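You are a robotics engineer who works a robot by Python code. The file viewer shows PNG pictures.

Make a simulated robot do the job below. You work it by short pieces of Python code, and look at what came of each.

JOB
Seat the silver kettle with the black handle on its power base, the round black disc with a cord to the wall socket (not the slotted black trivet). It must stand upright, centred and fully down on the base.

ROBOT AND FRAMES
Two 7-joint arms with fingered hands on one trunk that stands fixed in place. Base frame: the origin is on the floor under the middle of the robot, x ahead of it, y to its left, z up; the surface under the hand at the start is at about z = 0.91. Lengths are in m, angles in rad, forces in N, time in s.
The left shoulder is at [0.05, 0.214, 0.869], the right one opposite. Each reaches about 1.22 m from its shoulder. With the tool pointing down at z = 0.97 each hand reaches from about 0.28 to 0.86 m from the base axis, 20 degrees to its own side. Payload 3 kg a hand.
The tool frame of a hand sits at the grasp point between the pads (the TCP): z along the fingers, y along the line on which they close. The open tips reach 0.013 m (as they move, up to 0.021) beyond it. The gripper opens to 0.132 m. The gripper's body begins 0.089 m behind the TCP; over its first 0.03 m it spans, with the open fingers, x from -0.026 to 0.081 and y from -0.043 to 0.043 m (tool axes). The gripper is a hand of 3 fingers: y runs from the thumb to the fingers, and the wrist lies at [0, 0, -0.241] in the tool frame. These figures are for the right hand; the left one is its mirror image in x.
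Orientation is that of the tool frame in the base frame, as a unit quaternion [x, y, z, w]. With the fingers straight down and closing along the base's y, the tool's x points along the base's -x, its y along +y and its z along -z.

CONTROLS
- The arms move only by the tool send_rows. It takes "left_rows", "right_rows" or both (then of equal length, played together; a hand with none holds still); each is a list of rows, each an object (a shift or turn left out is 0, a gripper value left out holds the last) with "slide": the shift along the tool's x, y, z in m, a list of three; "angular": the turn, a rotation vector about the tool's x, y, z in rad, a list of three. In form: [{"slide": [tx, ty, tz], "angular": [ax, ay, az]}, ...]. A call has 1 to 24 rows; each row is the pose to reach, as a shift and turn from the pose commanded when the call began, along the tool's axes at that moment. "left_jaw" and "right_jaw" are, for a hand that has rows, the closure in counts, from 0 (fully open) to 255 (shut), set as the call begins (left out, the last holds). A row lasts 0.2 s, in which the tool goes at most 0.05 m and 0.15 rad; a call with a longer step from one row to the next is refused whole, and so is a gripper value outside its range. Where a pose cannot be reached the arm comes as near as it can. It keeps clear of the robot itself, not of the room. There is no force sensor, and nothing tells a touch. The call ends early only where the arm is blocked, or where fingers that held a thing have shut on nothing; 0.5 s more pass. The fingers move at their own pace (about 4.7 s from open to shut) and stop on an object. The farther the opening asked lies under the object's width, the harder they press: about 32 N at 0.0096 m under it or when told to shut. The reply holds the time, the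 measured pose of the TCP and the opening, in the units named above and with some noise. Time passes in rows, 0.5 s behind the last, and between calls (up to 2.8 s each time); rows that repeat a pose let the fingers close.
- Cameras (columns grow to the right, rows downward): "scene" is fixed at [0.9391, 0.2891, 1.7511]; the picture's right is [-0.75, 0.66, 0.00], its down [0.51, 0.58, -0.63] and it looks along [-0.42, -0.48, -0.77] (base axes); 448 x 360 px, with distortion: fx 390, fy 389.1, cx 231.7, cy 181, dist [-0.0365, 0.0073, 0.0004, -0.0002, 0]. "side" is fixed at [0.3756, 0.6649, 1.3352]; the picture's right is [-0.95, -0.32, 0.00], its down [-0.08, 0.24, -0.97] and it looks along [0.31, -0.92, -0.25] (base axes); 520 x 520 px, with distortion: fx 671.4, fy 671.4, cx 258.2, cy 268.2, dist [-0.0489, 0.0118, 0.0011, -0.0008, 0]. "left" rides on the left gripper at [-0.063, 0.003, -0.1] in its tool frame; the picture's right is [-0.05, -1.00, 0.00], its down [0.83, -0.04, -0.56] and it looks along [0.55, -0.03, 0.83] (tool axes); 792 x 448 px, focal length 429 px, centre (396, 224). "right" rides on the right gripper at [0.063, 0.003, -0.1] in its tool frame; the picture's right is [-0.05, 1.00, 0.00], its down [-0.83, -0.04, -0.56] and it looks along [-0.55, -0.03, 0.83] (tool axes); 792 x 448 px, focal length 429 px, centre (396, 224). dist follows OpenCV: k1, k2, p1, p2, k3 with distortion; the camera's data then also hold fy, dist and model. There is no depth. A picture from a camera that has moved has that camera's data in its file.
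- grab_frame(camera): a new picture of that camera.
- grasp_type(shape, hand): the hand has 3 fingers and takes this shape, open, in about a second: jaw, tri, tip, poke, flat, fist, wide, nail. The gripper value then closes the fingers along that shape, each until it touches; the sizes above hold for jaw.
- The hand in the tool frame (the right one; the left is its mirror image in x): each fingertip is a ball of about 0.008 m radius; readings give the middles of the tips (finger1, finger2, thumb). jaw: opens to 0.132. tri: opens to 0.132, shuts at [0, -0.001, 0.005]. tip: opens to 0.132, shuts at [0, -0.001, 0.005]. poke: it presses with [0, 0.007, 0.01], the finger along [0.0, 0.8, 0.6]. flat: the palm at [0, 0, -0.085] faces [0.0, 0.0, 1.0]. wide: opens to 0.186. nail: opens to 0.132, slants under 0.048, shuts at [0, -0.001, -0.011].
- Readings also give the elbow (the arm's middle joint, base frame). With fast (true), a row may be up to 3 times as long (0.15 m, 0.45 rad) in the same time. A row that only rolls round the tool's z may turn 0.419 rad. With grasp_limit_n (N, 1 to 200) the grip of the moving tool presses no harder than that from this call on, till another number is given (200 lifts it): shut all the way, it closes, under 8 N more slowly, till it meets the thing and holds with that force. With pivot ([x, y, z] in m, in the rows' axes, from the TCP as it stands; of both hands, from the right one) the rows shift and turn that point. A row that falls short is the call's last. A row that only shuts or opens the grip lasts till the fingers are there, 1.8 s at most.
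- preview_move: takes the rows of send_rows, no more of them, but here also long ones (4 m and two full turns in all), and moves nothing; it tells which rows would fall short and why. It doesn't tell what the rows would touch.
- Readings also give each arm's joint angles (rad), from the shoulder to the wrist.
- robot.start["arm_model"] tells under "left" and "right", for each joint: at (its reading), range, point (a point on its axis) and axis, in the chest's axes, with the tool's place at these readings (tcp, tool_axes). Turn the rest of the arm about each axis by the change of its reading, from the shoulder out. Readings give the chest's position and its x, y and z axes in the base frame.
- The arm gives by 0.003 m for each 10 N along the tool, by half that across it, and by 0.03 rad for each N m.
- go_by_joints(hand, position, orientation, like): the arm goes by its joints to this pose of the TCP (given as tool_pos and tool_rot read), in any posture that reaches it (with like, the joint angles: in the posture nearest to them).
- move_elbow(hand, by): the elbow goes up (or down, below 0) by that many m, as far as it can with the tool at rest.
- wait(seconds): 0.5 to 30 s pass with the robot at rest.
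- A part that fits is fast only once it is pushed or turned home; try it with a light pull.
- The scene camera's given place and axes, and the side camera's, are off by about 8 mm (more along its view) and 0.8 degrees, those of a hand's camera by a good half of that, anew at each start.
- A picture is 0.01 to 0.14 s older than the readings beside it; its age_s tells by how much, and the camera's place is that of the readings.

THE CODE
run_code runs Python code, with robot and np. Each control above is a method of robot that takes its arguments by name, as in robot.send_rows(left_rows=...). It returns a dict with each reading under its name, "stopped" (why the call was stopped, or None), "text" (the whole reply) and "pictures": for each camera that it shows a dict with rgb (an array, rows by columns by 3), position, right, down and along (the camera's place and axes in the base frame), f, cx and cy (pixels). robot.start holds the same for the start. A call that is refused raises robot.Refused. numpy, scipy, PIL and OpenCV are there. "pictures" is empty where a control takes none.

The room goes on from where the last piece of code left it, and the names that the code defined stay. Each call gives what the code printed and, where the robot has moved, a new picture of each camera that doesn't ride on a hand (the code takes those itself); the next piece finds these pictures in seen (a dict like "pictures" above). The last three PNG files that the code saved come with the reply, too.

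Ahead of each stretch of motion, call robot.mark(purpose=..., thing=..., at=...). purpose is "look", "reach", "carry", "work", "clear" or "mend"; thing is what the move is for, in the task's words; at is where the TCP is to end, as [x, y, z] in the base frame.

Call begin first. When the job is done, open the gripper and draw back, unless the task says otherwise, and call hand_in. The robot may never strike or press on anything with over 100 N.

Request:
begin()

```text
The code runs in /workdir/runs/start0.
clock: 0.0
left_tool_pos: [0.4265, 0.0936, 1.2326]
left_tool_rot: [0.099, 0.995, -0.001, 0.0]
left_opening: 0.1318
left_shape: jaw
left_fingertips: [[-0.0124, 0.0731, 0.0051], [0.0124, 0.0743, 0.0051], [-0.0005, -0.0755, 0.0036]]
left_joint angles: [-0.335, 0.014, 0.014, 0.297, -0.028, 0.637, 1.696]
left_elbow: [0.1898, 0.1733, 1.5103]
right_tool_pos: [0.4546, -0.2792, 1.1642]
right_tool_rot: [0.099, 0.995, -0.001, 0.0]
right_opening: 0.1321
right_shape: jaw
right_fingertips: [[0.0119, 0.0738, 0.005], [-0.0122, 0.0745, 0.0045], [0.0003, -0.0748, 0.0041]]
right_joint angles: [0.194, 0.012, -0.023, 0.36, 0.045, 0.555, -1.559]
right_elbow: [0.2103, -0.2319, 1.4891]
chest position: [0.0005, -0.0003, 0.9538]
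chest axes: [[1.0, 0.0, 0.0], [0.0, 1.0, 0.0], [0.0, 0.0, 1.0]]
at 0 s; pictures: scene, side
```

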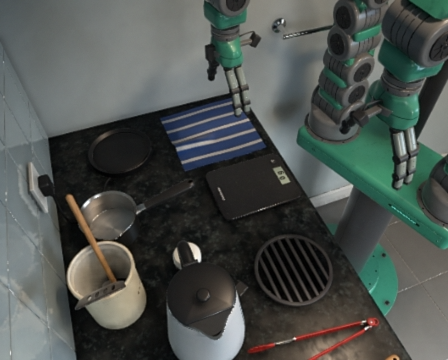

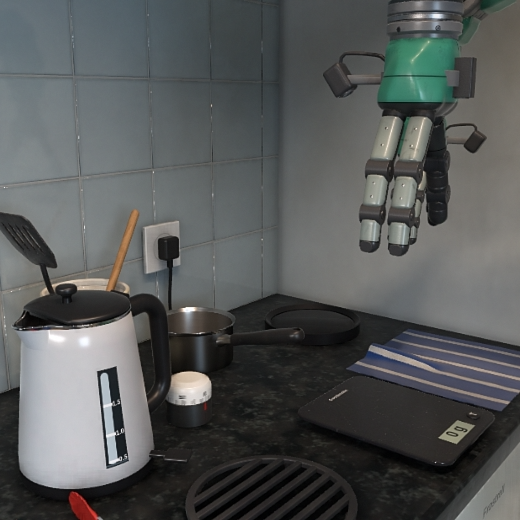

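```python
import numpy as np, cv2
from PIL import Image
print(robot.start.keys())
print(robot.start['arm_model'])
P={}
for c in ['scene','side','left','right']:
    r=robot.grab_frame(camera=c)
    P[c]=r['pictures'][c]
    print(c,{k:v for k,v in P[c].items() if k!='rgb'})
Image.fromarray(P['scene']['rgb']).resize((1344,1080),Image.LANCZOS).save('scene.png')
Image.fromarray(P['left']['rgb']).resize((1584,896),Image.LANCZOS).save('left.png')
Image.fromarray(P['right']['rgb']).resize((1584,896),Image.LANCZOS).save('right.png')
```

```text
dict_keys(['stopped', 'text', 'clock', 'left_tool_pos', 'left_tool_rot', 'left_opening', 'left_shape', 'left_fingertips', 'left_joint angles', 'left_elbow', 'right_tool_pos', 'right_tool_rot', 'right_opening', 'right_shape', 'right_fingertips', 'right_joint angles', 'right_elbow', 'chest position', 'chest axes', 'pictures', 'arm_model'])
{'left': {'at': [-0.33563, 0.01414, 0.01344, 0.29671, -0.02862, 0.63739, 1.69594], 'range': [[-2.46091, 2.46091], [-0.41888, 0.64577], [-0.62832, 0.62832], [-0.29671, 0.64577], [-2.86234, 2.86234], [-0.68068, 0.68068], [-3.00197, 3.00197]], 'point': [[0.05, 0.2138, -0.085], [0.053, 0.2127, 0.1515], [0.0595, 0.2115, 0.3029], [0.1886, 0.1738, 0.556], [0.2562, 0.1511, 0.5813], [0.4261, 0.0939, 0.5202], [0.4261, 0.0939, 0.4602]], 'axis': [[0.0, 0.0, 1.0], [0.9879, 2.8327, 0.0], [-1.8867, 0.658, 0.0852], [1.3125, 3.777, -0.1071], [-0.893, 0.3008, -0.3347], [0.9576, 2.8431, 0.0004], [0.0, -0.0001, 1.0]], 'slides': [False, False, False, False, False, False, False], 'tcp': [0.4261, 0.0939, 0.2789], 'tool_axes': [[-0.9801, 0.1984, 0.0], [0.1984, 0.9801, 0.0001], [0.0, 0.0001, -1.0]]}, 'right': {'at': [0.19408, 0.01292, -0.02286, 0.35954, 0.0459, 0.55484, -1.5591], 'range': [[-2.46091, 2.46091], [-0.41888, 0.64577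], [-0.62832, 0.62832], [-0.29671, 0.64577], [-2.86234, 2.86234], [-0.68068, 0.68068], [-3.00197, 3.00197]], 'point': [[0.05, -0.2137, -0.085], [0.0529, -0.2143, 0.1515], [0.059, -0.2138, 0.3029], [0.2108, -0.2324, 0.5363], [0.2849, -0.2465, 0.5434], [0.4548, -0.2789, 0.4514], [0.4548, -0.2789, 0.3914]], 'axis': [[0.0, 0.0, -1.0], [0.5787, 2.9437, 0.0], [1.961, -0.3855, -0.0779], [0.7637, 3.9222, -0.1828], [0.9781, -0.1861, 0.0935], [0.5608, 2.9471, -0.0001], [0.0, 0.0, -1.0]], 'slides': [False, False, False, False, False, False, False], 'tcp': [0.4548, -0.2789, 0.2101], 'tool_axes': [[-0.9801, 0.1985, 0.0], [0.1985, 0.9801, 0.0], [0.0, 0.0, -1.0]]}}
scene {'position': array([0.9391, 0.2891, 1.7511]), 'right': array([-0.7506,  0.6608,  0.    ]), 'down': array([ 0.5113,  0.5808, -0.6335]), 'along': array([-0.4186, -0.4755, -0.7738]), 'f': 390.0, 'cx': 231.7, 'cy': 181.0, 'fy': 389.1, 'dist': array([-0.0365,  0.0073,  0.0004, -0.0002,  0.    ]), 'model': 'radial', 'age_s': 0.077}
side {'position': array([0.3756, 0.6649, 1.3352]), 'right': array([-0.9476, -0.3196,  0.    ]), 'down': array([-0.0794,  0.2354, -0.9686]), 'along': array([ 0.3095, -0.9179, -0.2484]), 'f': 671.4, 'cx': 258.2, 'cy': 268.2, 'fy': 671.4, 'dist': array([-0.0489,  0.0118,  0.0011, -0.0008,  0.    ]), 'model': 'radial', 'age_s': 0.057}
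left {'position': array([0.4863, 0.0846, 1.3328]), 'right': array([-1.48e-01, -9.89e-01, -5.00e-04]), 'down': array([-0.8222,  0.1228,  0.5558]), 'along': array([-0.5496,  0.0827, -0.8313]), 'f': 428.9, 'cx': 396.0, 'cy': 224.0, 'age_s': 0.042}
right {'position': array([ 0.3934, -0.2639,  1.264 ]), 'right': array([ 2.489e-01,  9.686e-01, -7.000e-04]), 'down': array([ 0.806 , -0.2068,  0.5546]), 'along': array([ 0.537 , -0.1386, -0.8321]), 'f': 428.9, 'cx': 396.0, 'cy': 224.0, 'age_s': 0.02}
at 0 s; pictures: scene.png, left.png, right.png
```

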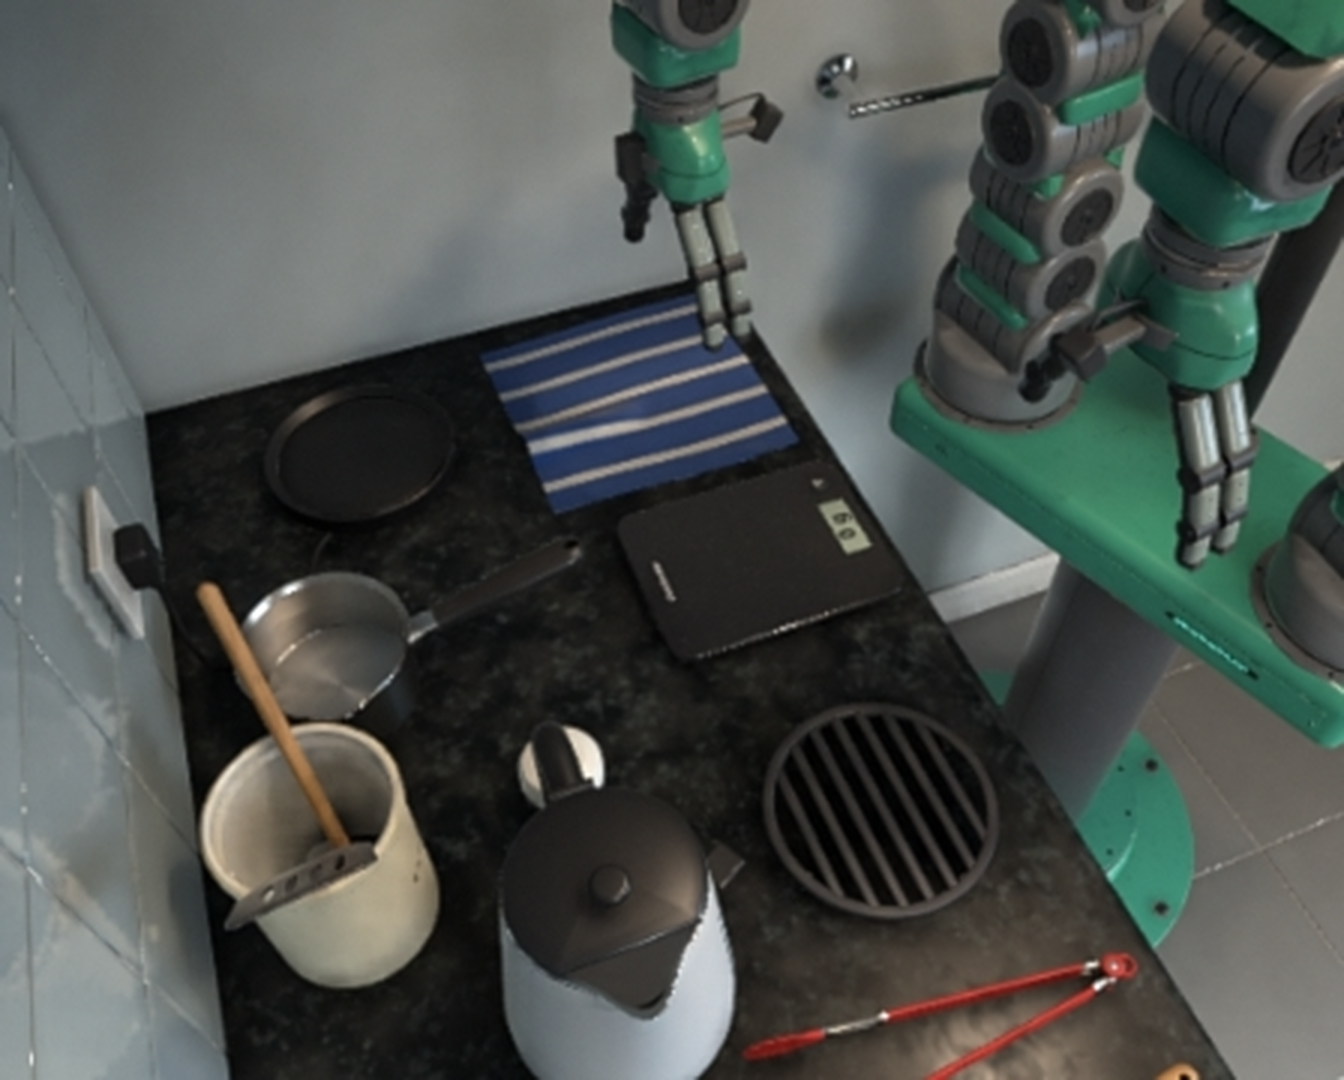

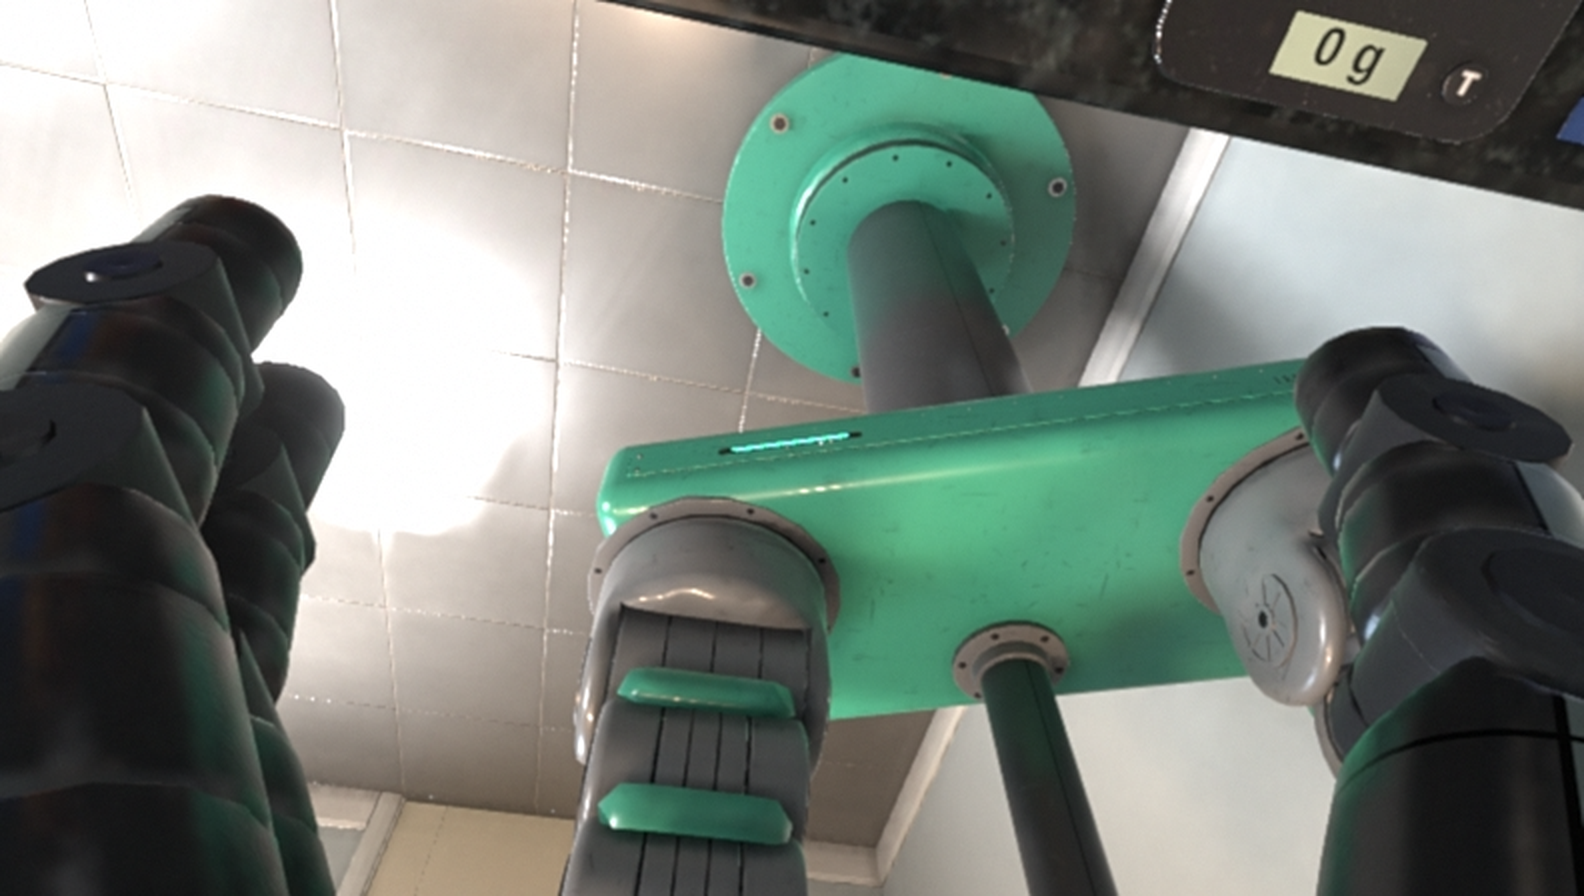

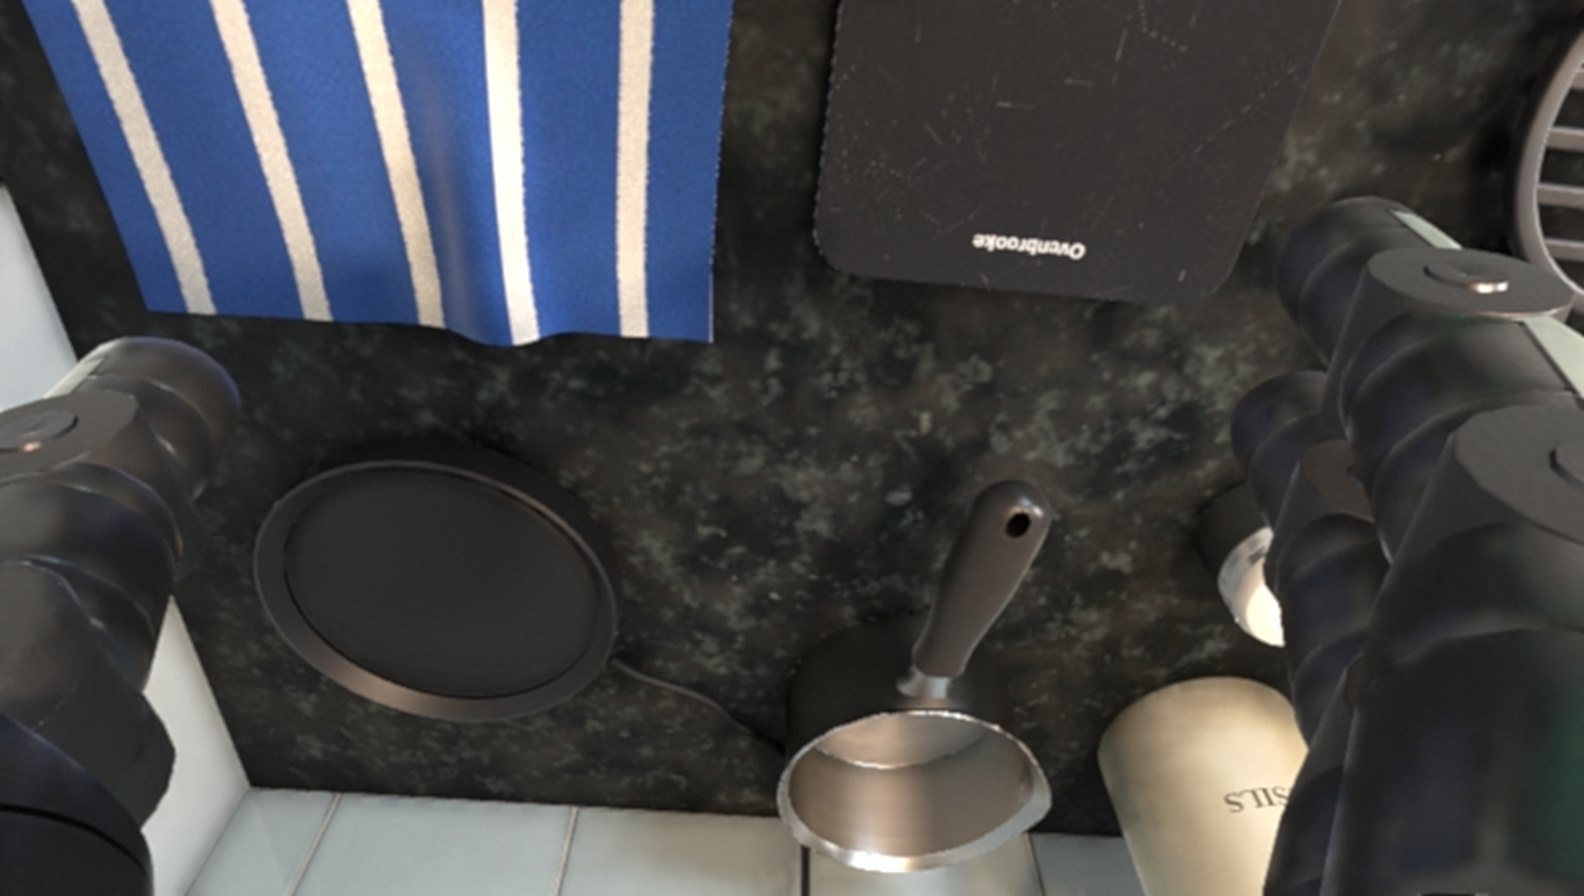

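```python
from scipy.spatial.transform import Rotation as Rot
from scipy.optimize import least_squares
def grab(c,n=6):
    ims=[];pos=[];R=[]
    for i in range(n):
        p=robot.grab_frame(camera=c)['pictures'][c]
        ims.append(p['rgb'].astype(float)); pos.append(p['position']); R.append([p['right'],p['down'],p['along']])
    p=dict(p); p['rgb']=np.mean(ims,0); p['position']=np.mean(pos,0)
    R=np.mean(R,0); U,S,Vt=np.linalg.svd(R); R=U@Vt
    p['right'],p['down'],p['along']=R
    return p
def KD(p):
    K=np.array([[p['f'],0,p['cx']],[0,p.get('fy',p['f']),p['cy']],[0,0,1.]])
    return K,np.array(p.get('dist',np.zeros(5)),float)
def RM(p): return np.array([p['right'],p['down'],p['along']],float)
def proj(p,X):
    X=np.atleast_2d(np.array(X,float)); K,D=KD(p)
    Xc=(X-p['position'])@RM(p).T
    uv,_=cv2.projectPoints(Xc,np.zeros(3),np.zeros(3),K,D)
    return uv.reshape(-1,2)
def ray(p,uv):
    K,D=KD(p)
    n=cv2.undistortPoints(np.array(uv,float).reshape(-1,1,2),K,D).reshape(-1,2)
    d=np.c_[n,np.ones(len(n))]@RM(p)
    return d/np.linalg.norm(d,axis=1,keepdims=True)
def onz(p,uv,z):
    d=ray(p,uv); t=(z-p['position'][2])/d[:,2]
    return p['position']+d*t[:,None]
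def tri(obs):
    A=np.zeros((3,3));b=np.zeros(3)
    for p,uv in obs:
        d=ray(p,uv)[0]; M=np.eye(3)-np.outer(d,d); A+=M;b+=M@p['position']
    X=np.linalg.solve(A,b)
    return X,[np.round(proj(p,X)[0]-np.array(uv),1) for p,uv in obs]
def crop(p,box,s,name=None,gamma=1.0,pts=None,lines=None,grid=0):
    x0,y0,x1,y1=box
    im=(255*(np.clip(p['rgb'],0,255)/255.)**gamma)[y0:y1,x0:x1]
    im=cv2.resize(im.astype(np.float32),None,fx=s,fy=s,interpolation=cv2.INTER_CUBIC)
    im=np.ascontiguousarray(np.clip(im,0,255).astype(np.uint8))
    f=lambda uv:((np.array(uv,float)-[x0,y0]+0.5)*s-0.5)
    if grid:
        for x in range((x0//grid+1)*grid,x1,grid):
            X=int(round(f([x,0])[0])); cv2.line(im,(X,0),(X,10),(255,255,0),1); cv2.putText(im,str(x),(X-12,22),0,0.4,(255,255,0),1)
            for y in range((y0//grid+1)*grid,y1,grid):
                Y=int(round(f([0,y])[1])); cv2.circle(im,(X,Y),1,(255,255,0),-1)
        for y in range((y0//grid+1)*grid,y1,grid):
            Y=int(round(f([0,y])[1])); cv2.line(im,(0,Y),(10,Y),(255,255,0),1); cv2.putText(im,str(y),(12,Y+4),0,0.4,(255,255,0),1)
    cols=[(255,0,0),(0,255,0),(0,255,255),(255,0,255),(255,160,0),(80,120,255)]
    if lines is not None:
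        for i,L in enumerate(lines):
            cv2.polylines(im,[np.round(f(L)*16).astype(np.int32)],False,cols[i%6],1,cv2.LINE_AA,4)
    if pts is not None:
        for q in pts:
            cv2.circle(im,tuple(int(v) for v in np.round(f(q))),2,(255,0,0),-1)
    if name: Image.fromarray(im).save(name)
    return im
S0=grab('scene',10);D0=grab('side',10);R0=grab('right',10)
crop(S0,(150,225,270,360),8,'a.png',0.6,grid=10)
crop(D0,(0,265,230,520),5,'b.png',0.6,grid=10)
crop(R0,(110,200,340,380),6,'c.png',0.6,grid=10)
print(robot.grab_frame(camera='side')['text'])
```

```text
taken
at 0 s; pictures: a.png, b.png, c.png
```

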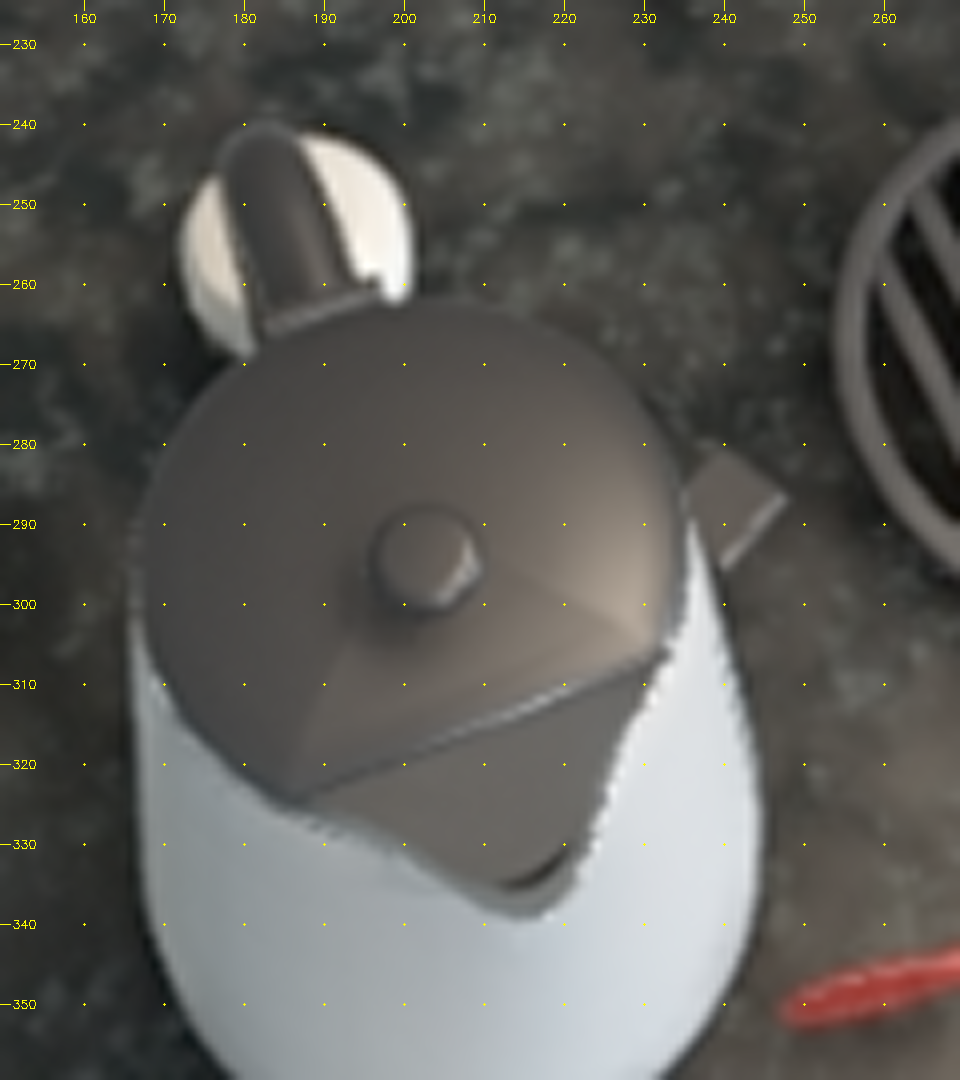

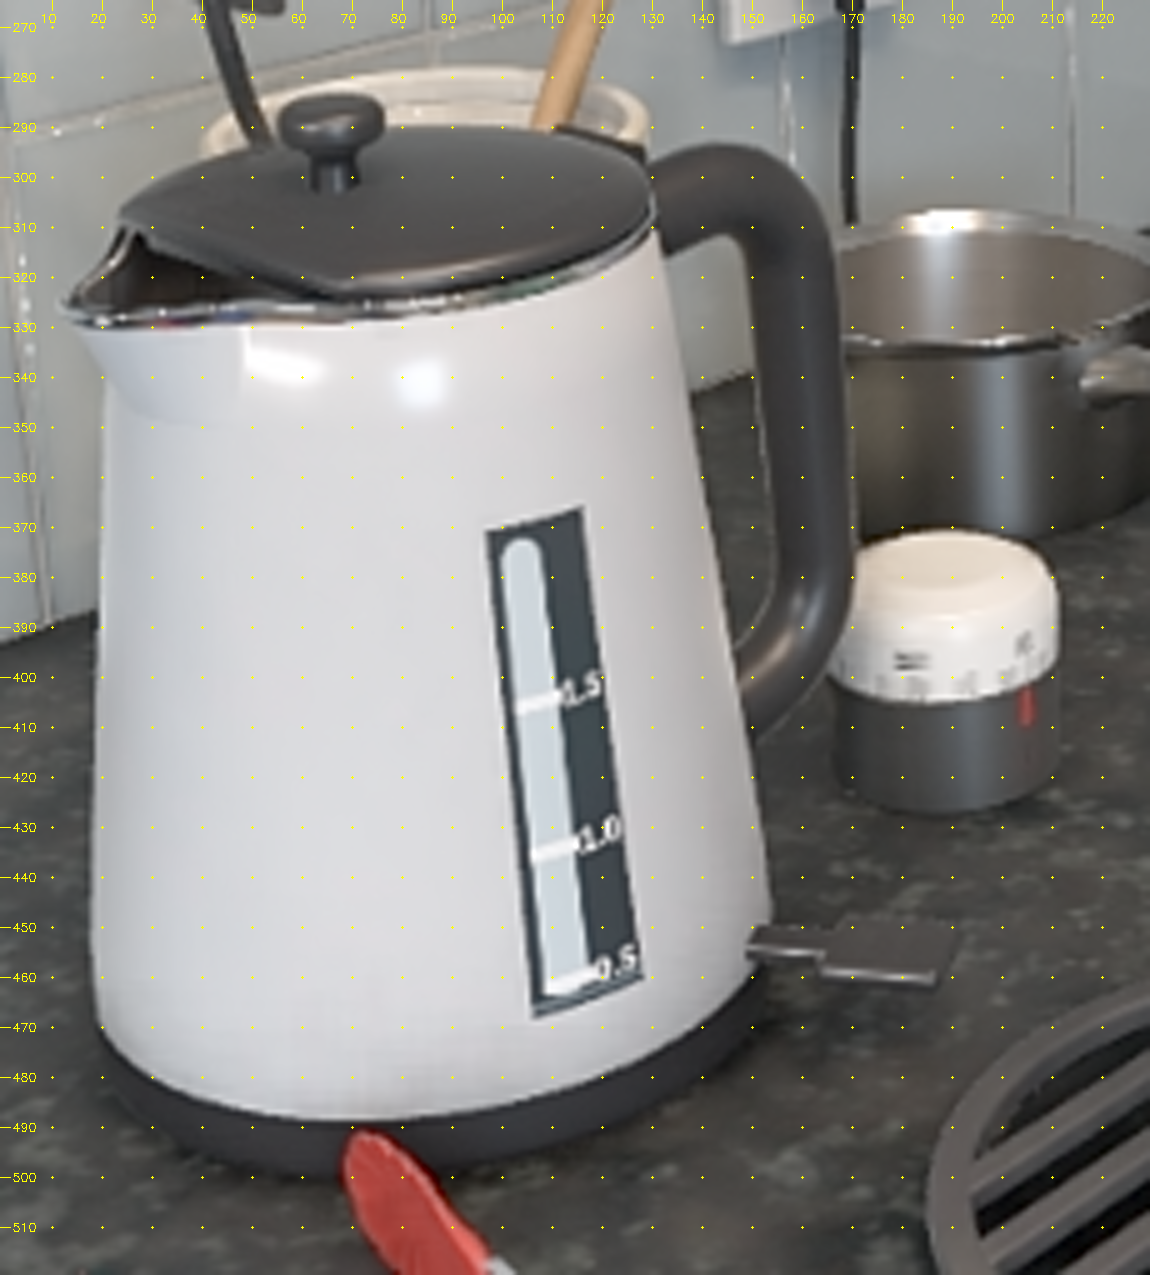

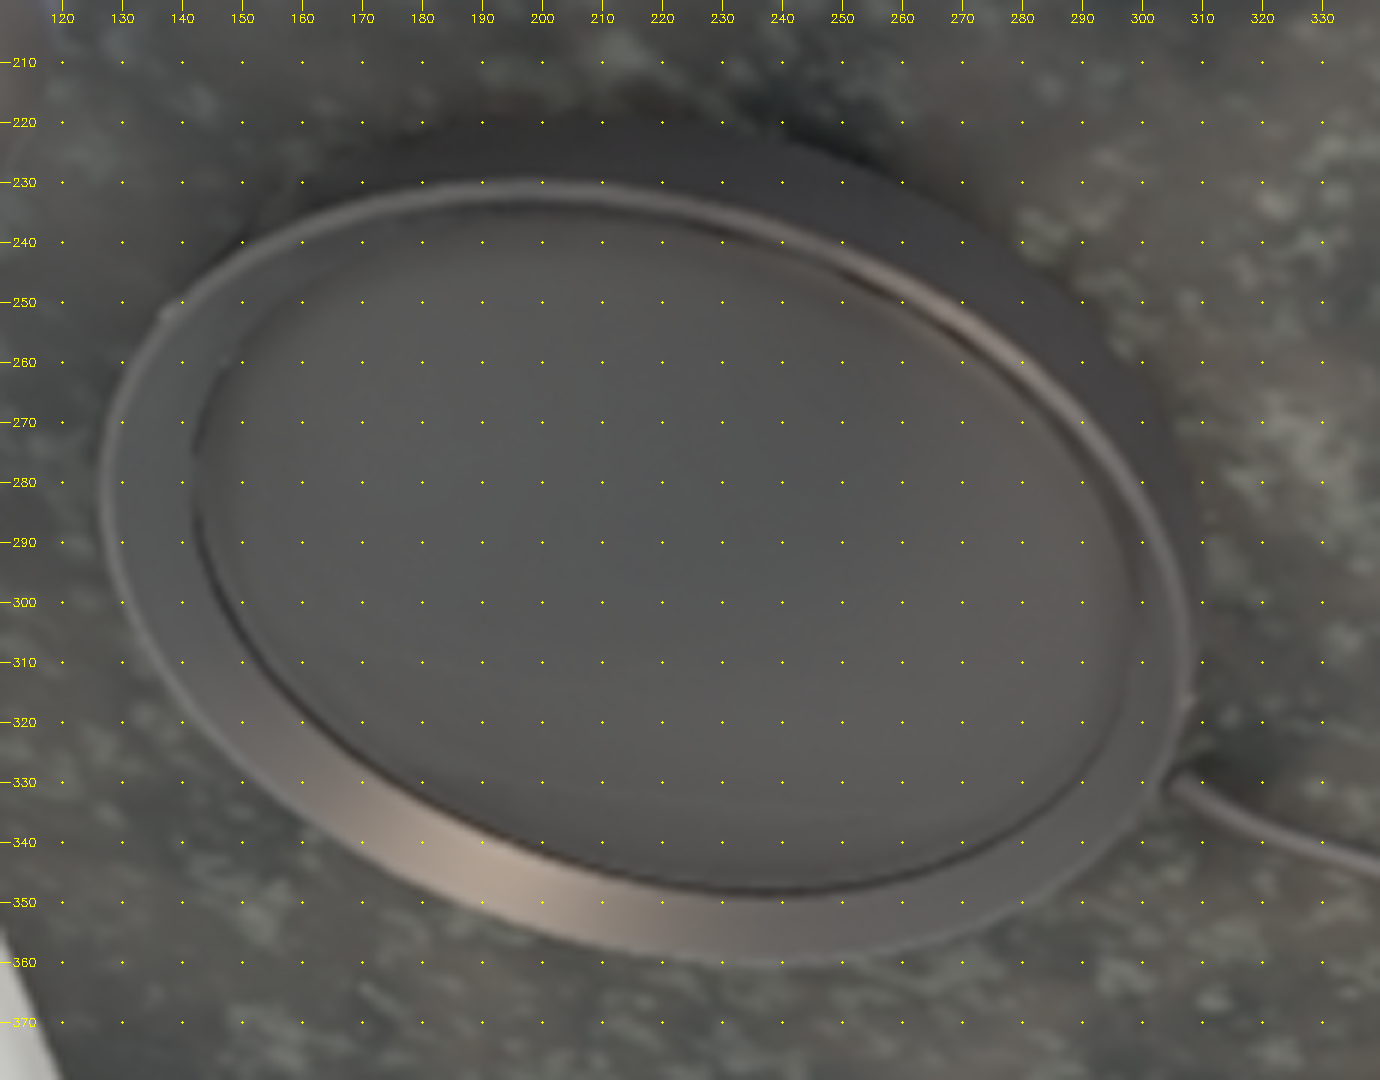

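```python
crop(S0,(30,85,310,245),6,'a.png',0.6,grid=10)
crop(D0,(230,280,520,480),6,'b.png',0.6,grid=10)
crop(R0,(0,0,792,448),2,'c.png',0.6,grid=20)
print(tri([(S0,(202.7,294)),(D0,(66,286.5))]))
print(tri([(S0,(120,151)),(D0,(312,319)),(R0,(220,298))]))
```

```text
(array([0.80195488, 0.06042655, 1.13305251]), [array([-0.1,  0.6]), array([ 0.7, -0.4])])
(array([ 0.66344492, -0.52762552,  0.92046212]), [array([-1.2, -0.1]), array([2.7, 0.4]), array([3.5, 0.9])])
at 0 s; pictures: a.png, b.png, c.png
```

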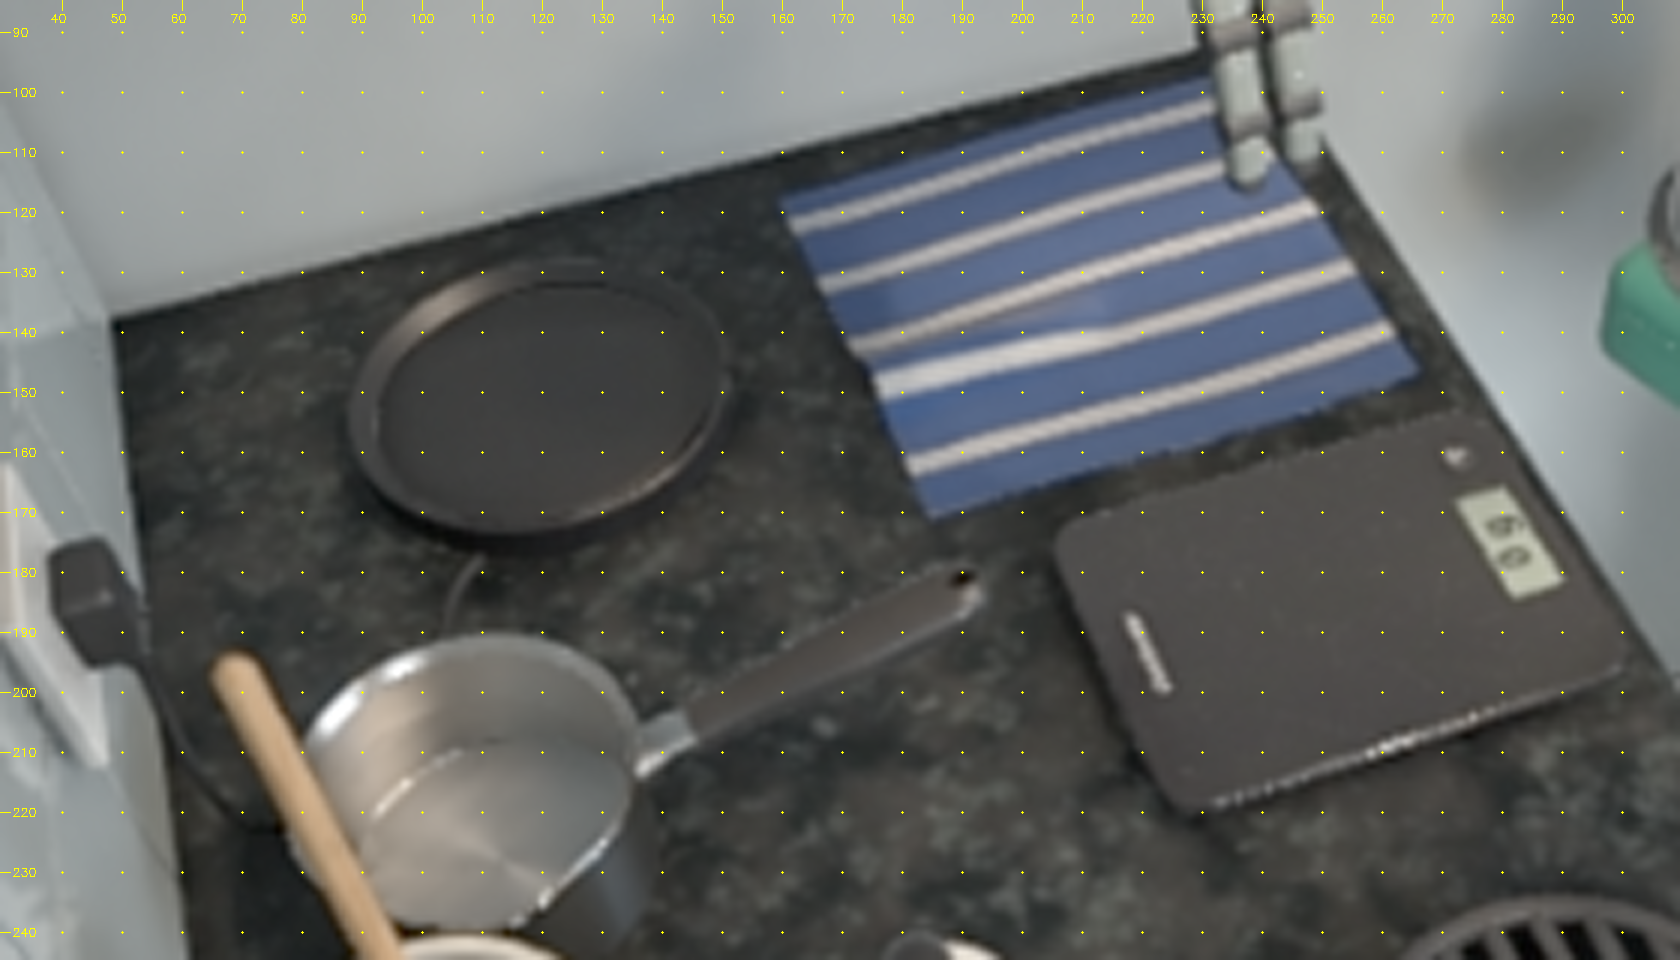

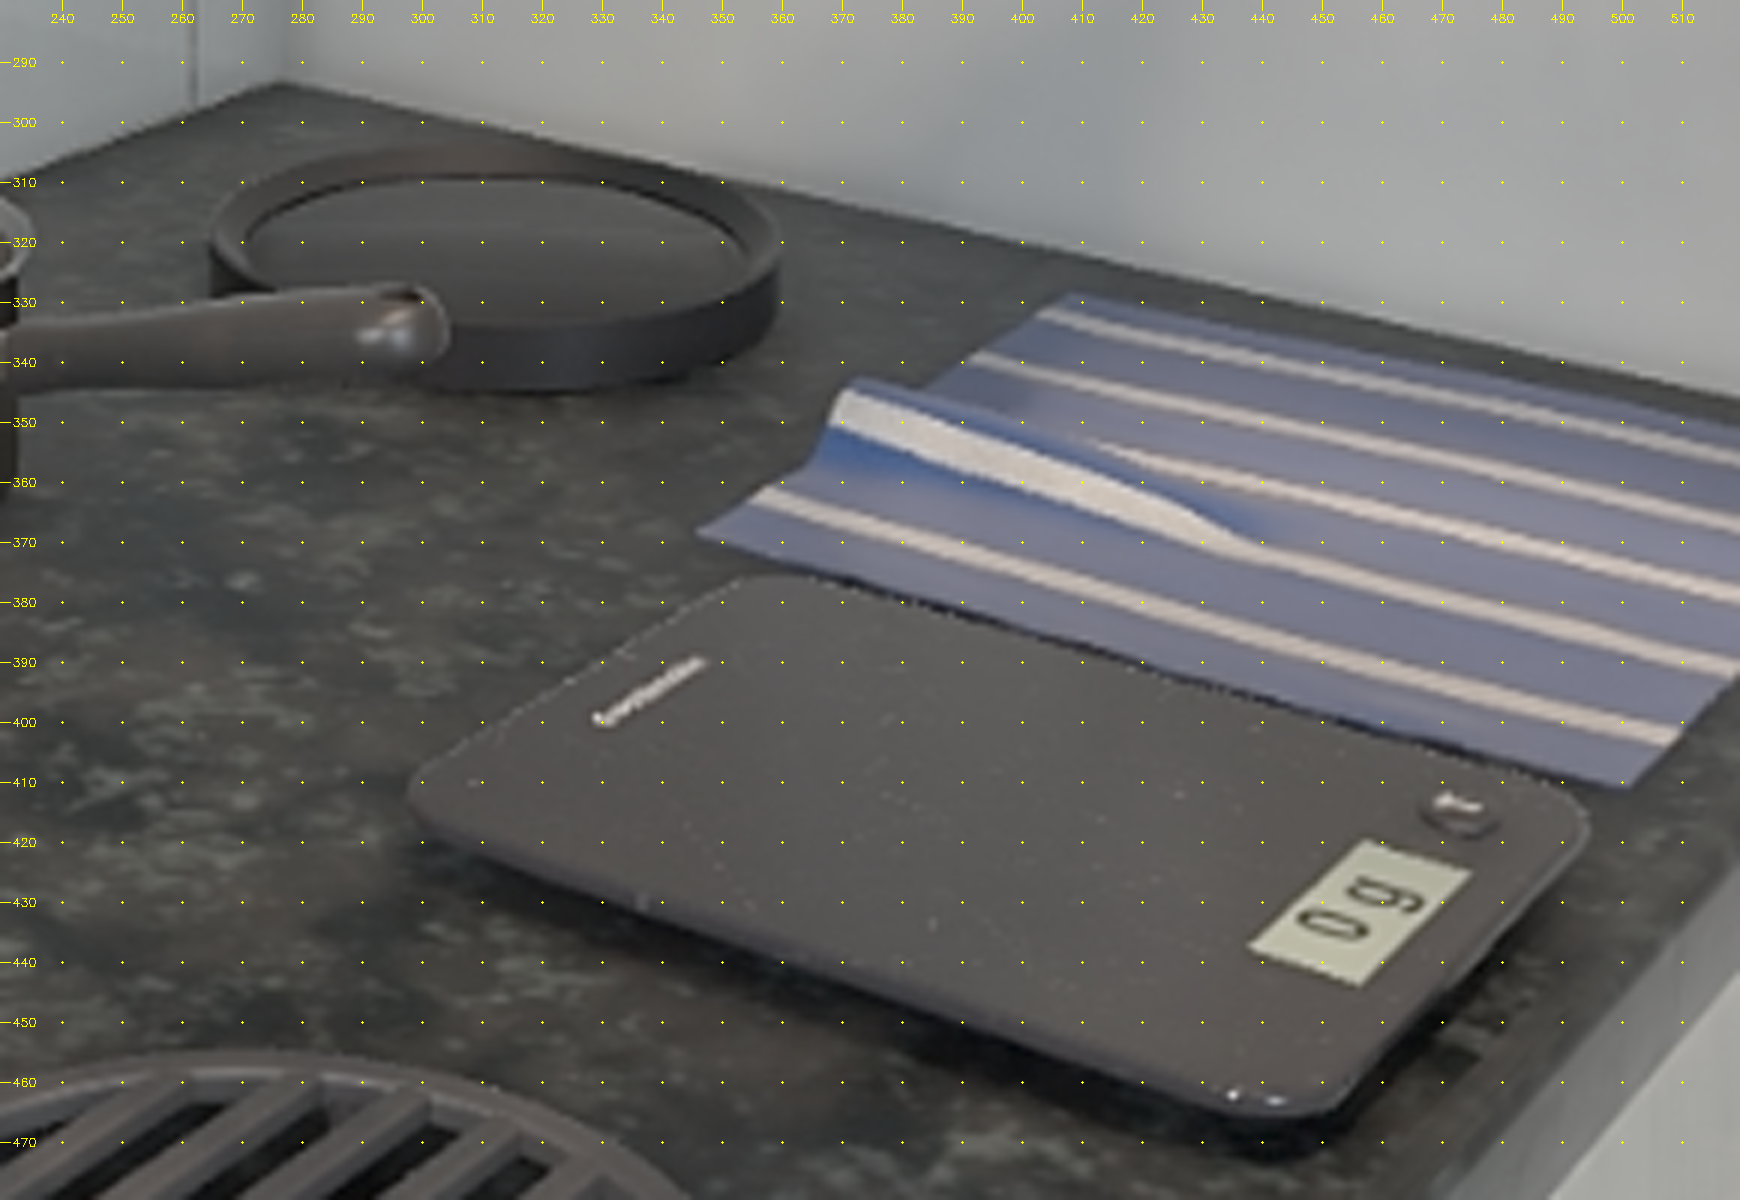

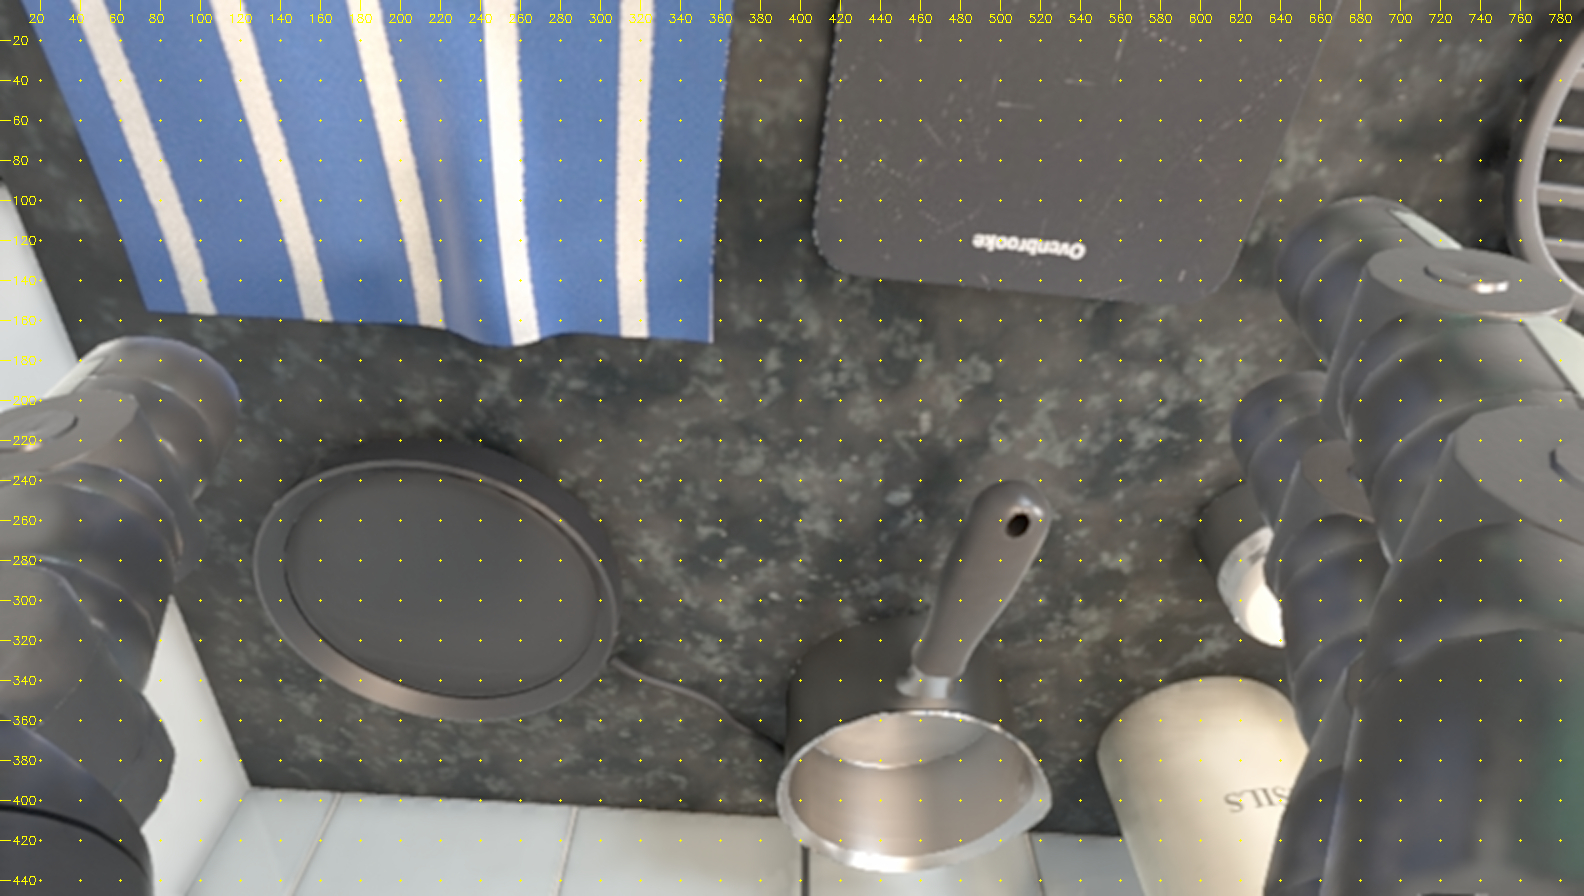

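```python
L0=grab('left',10)
st=robot.start
def tips(st,h):
    return np.array(st[h+'_tool_pos'])+Rot.from_quat(st[h+'_tool_rot']).apply(np.array(st[h+'_fingertips']))
T=np.r_[tips(st,'right'),tips(st,'left')]
print(T); print(proj(S0,T)); print(proj(D0,T))
a=crop(S0,(190,40,270,130),8,None,0.7,grid=10,pts=proj(S0,T))
b=crop(S0,(335,110,425,200),8,None,0.7,grid=10,pts=proj(S0,T))
Image.fromarray(np.hstack([a,b])).save('a.png')
crop(D0,(340,150,470,270),8,'b.png',0.7,grid=10,pts=proj(D0,T))
crop(L0,(560,0,792,110),6,'c.png',0.7,grid=10);
```

```text
[[ 0.45747417 -0.20451215  1.15905077]
 [ 0.48123971 -0.20857365  1.15955414]
 [ 0.43956617 -0.35248241  1.16024883]
 [ 0.45305981  0.1628132   1.22735697]
 [ 0.42898247  0.16887637  1.22734967]
 [ 0.41211266  0.01947467  1.22915038]]
[[247.08363236 112.41519343]
 [238.20996555 115.90710416]
 [212.07418238  79.64936607]
 [394.72361283 186.76765021]
 [405.49456808 181.68545782]
 [343.90899888 131.88788675]]
[[412.72539314 236.96203043]
 [394.70661532 234.78584513]
 [435.5024129  217.90516364]
 [372.20049795 242.1897213 ]
 [403.0980299  246.04028843]
 [440.2408109  212.99100081]]
at 0 s; pictures: a.png, b.png, c.png
```

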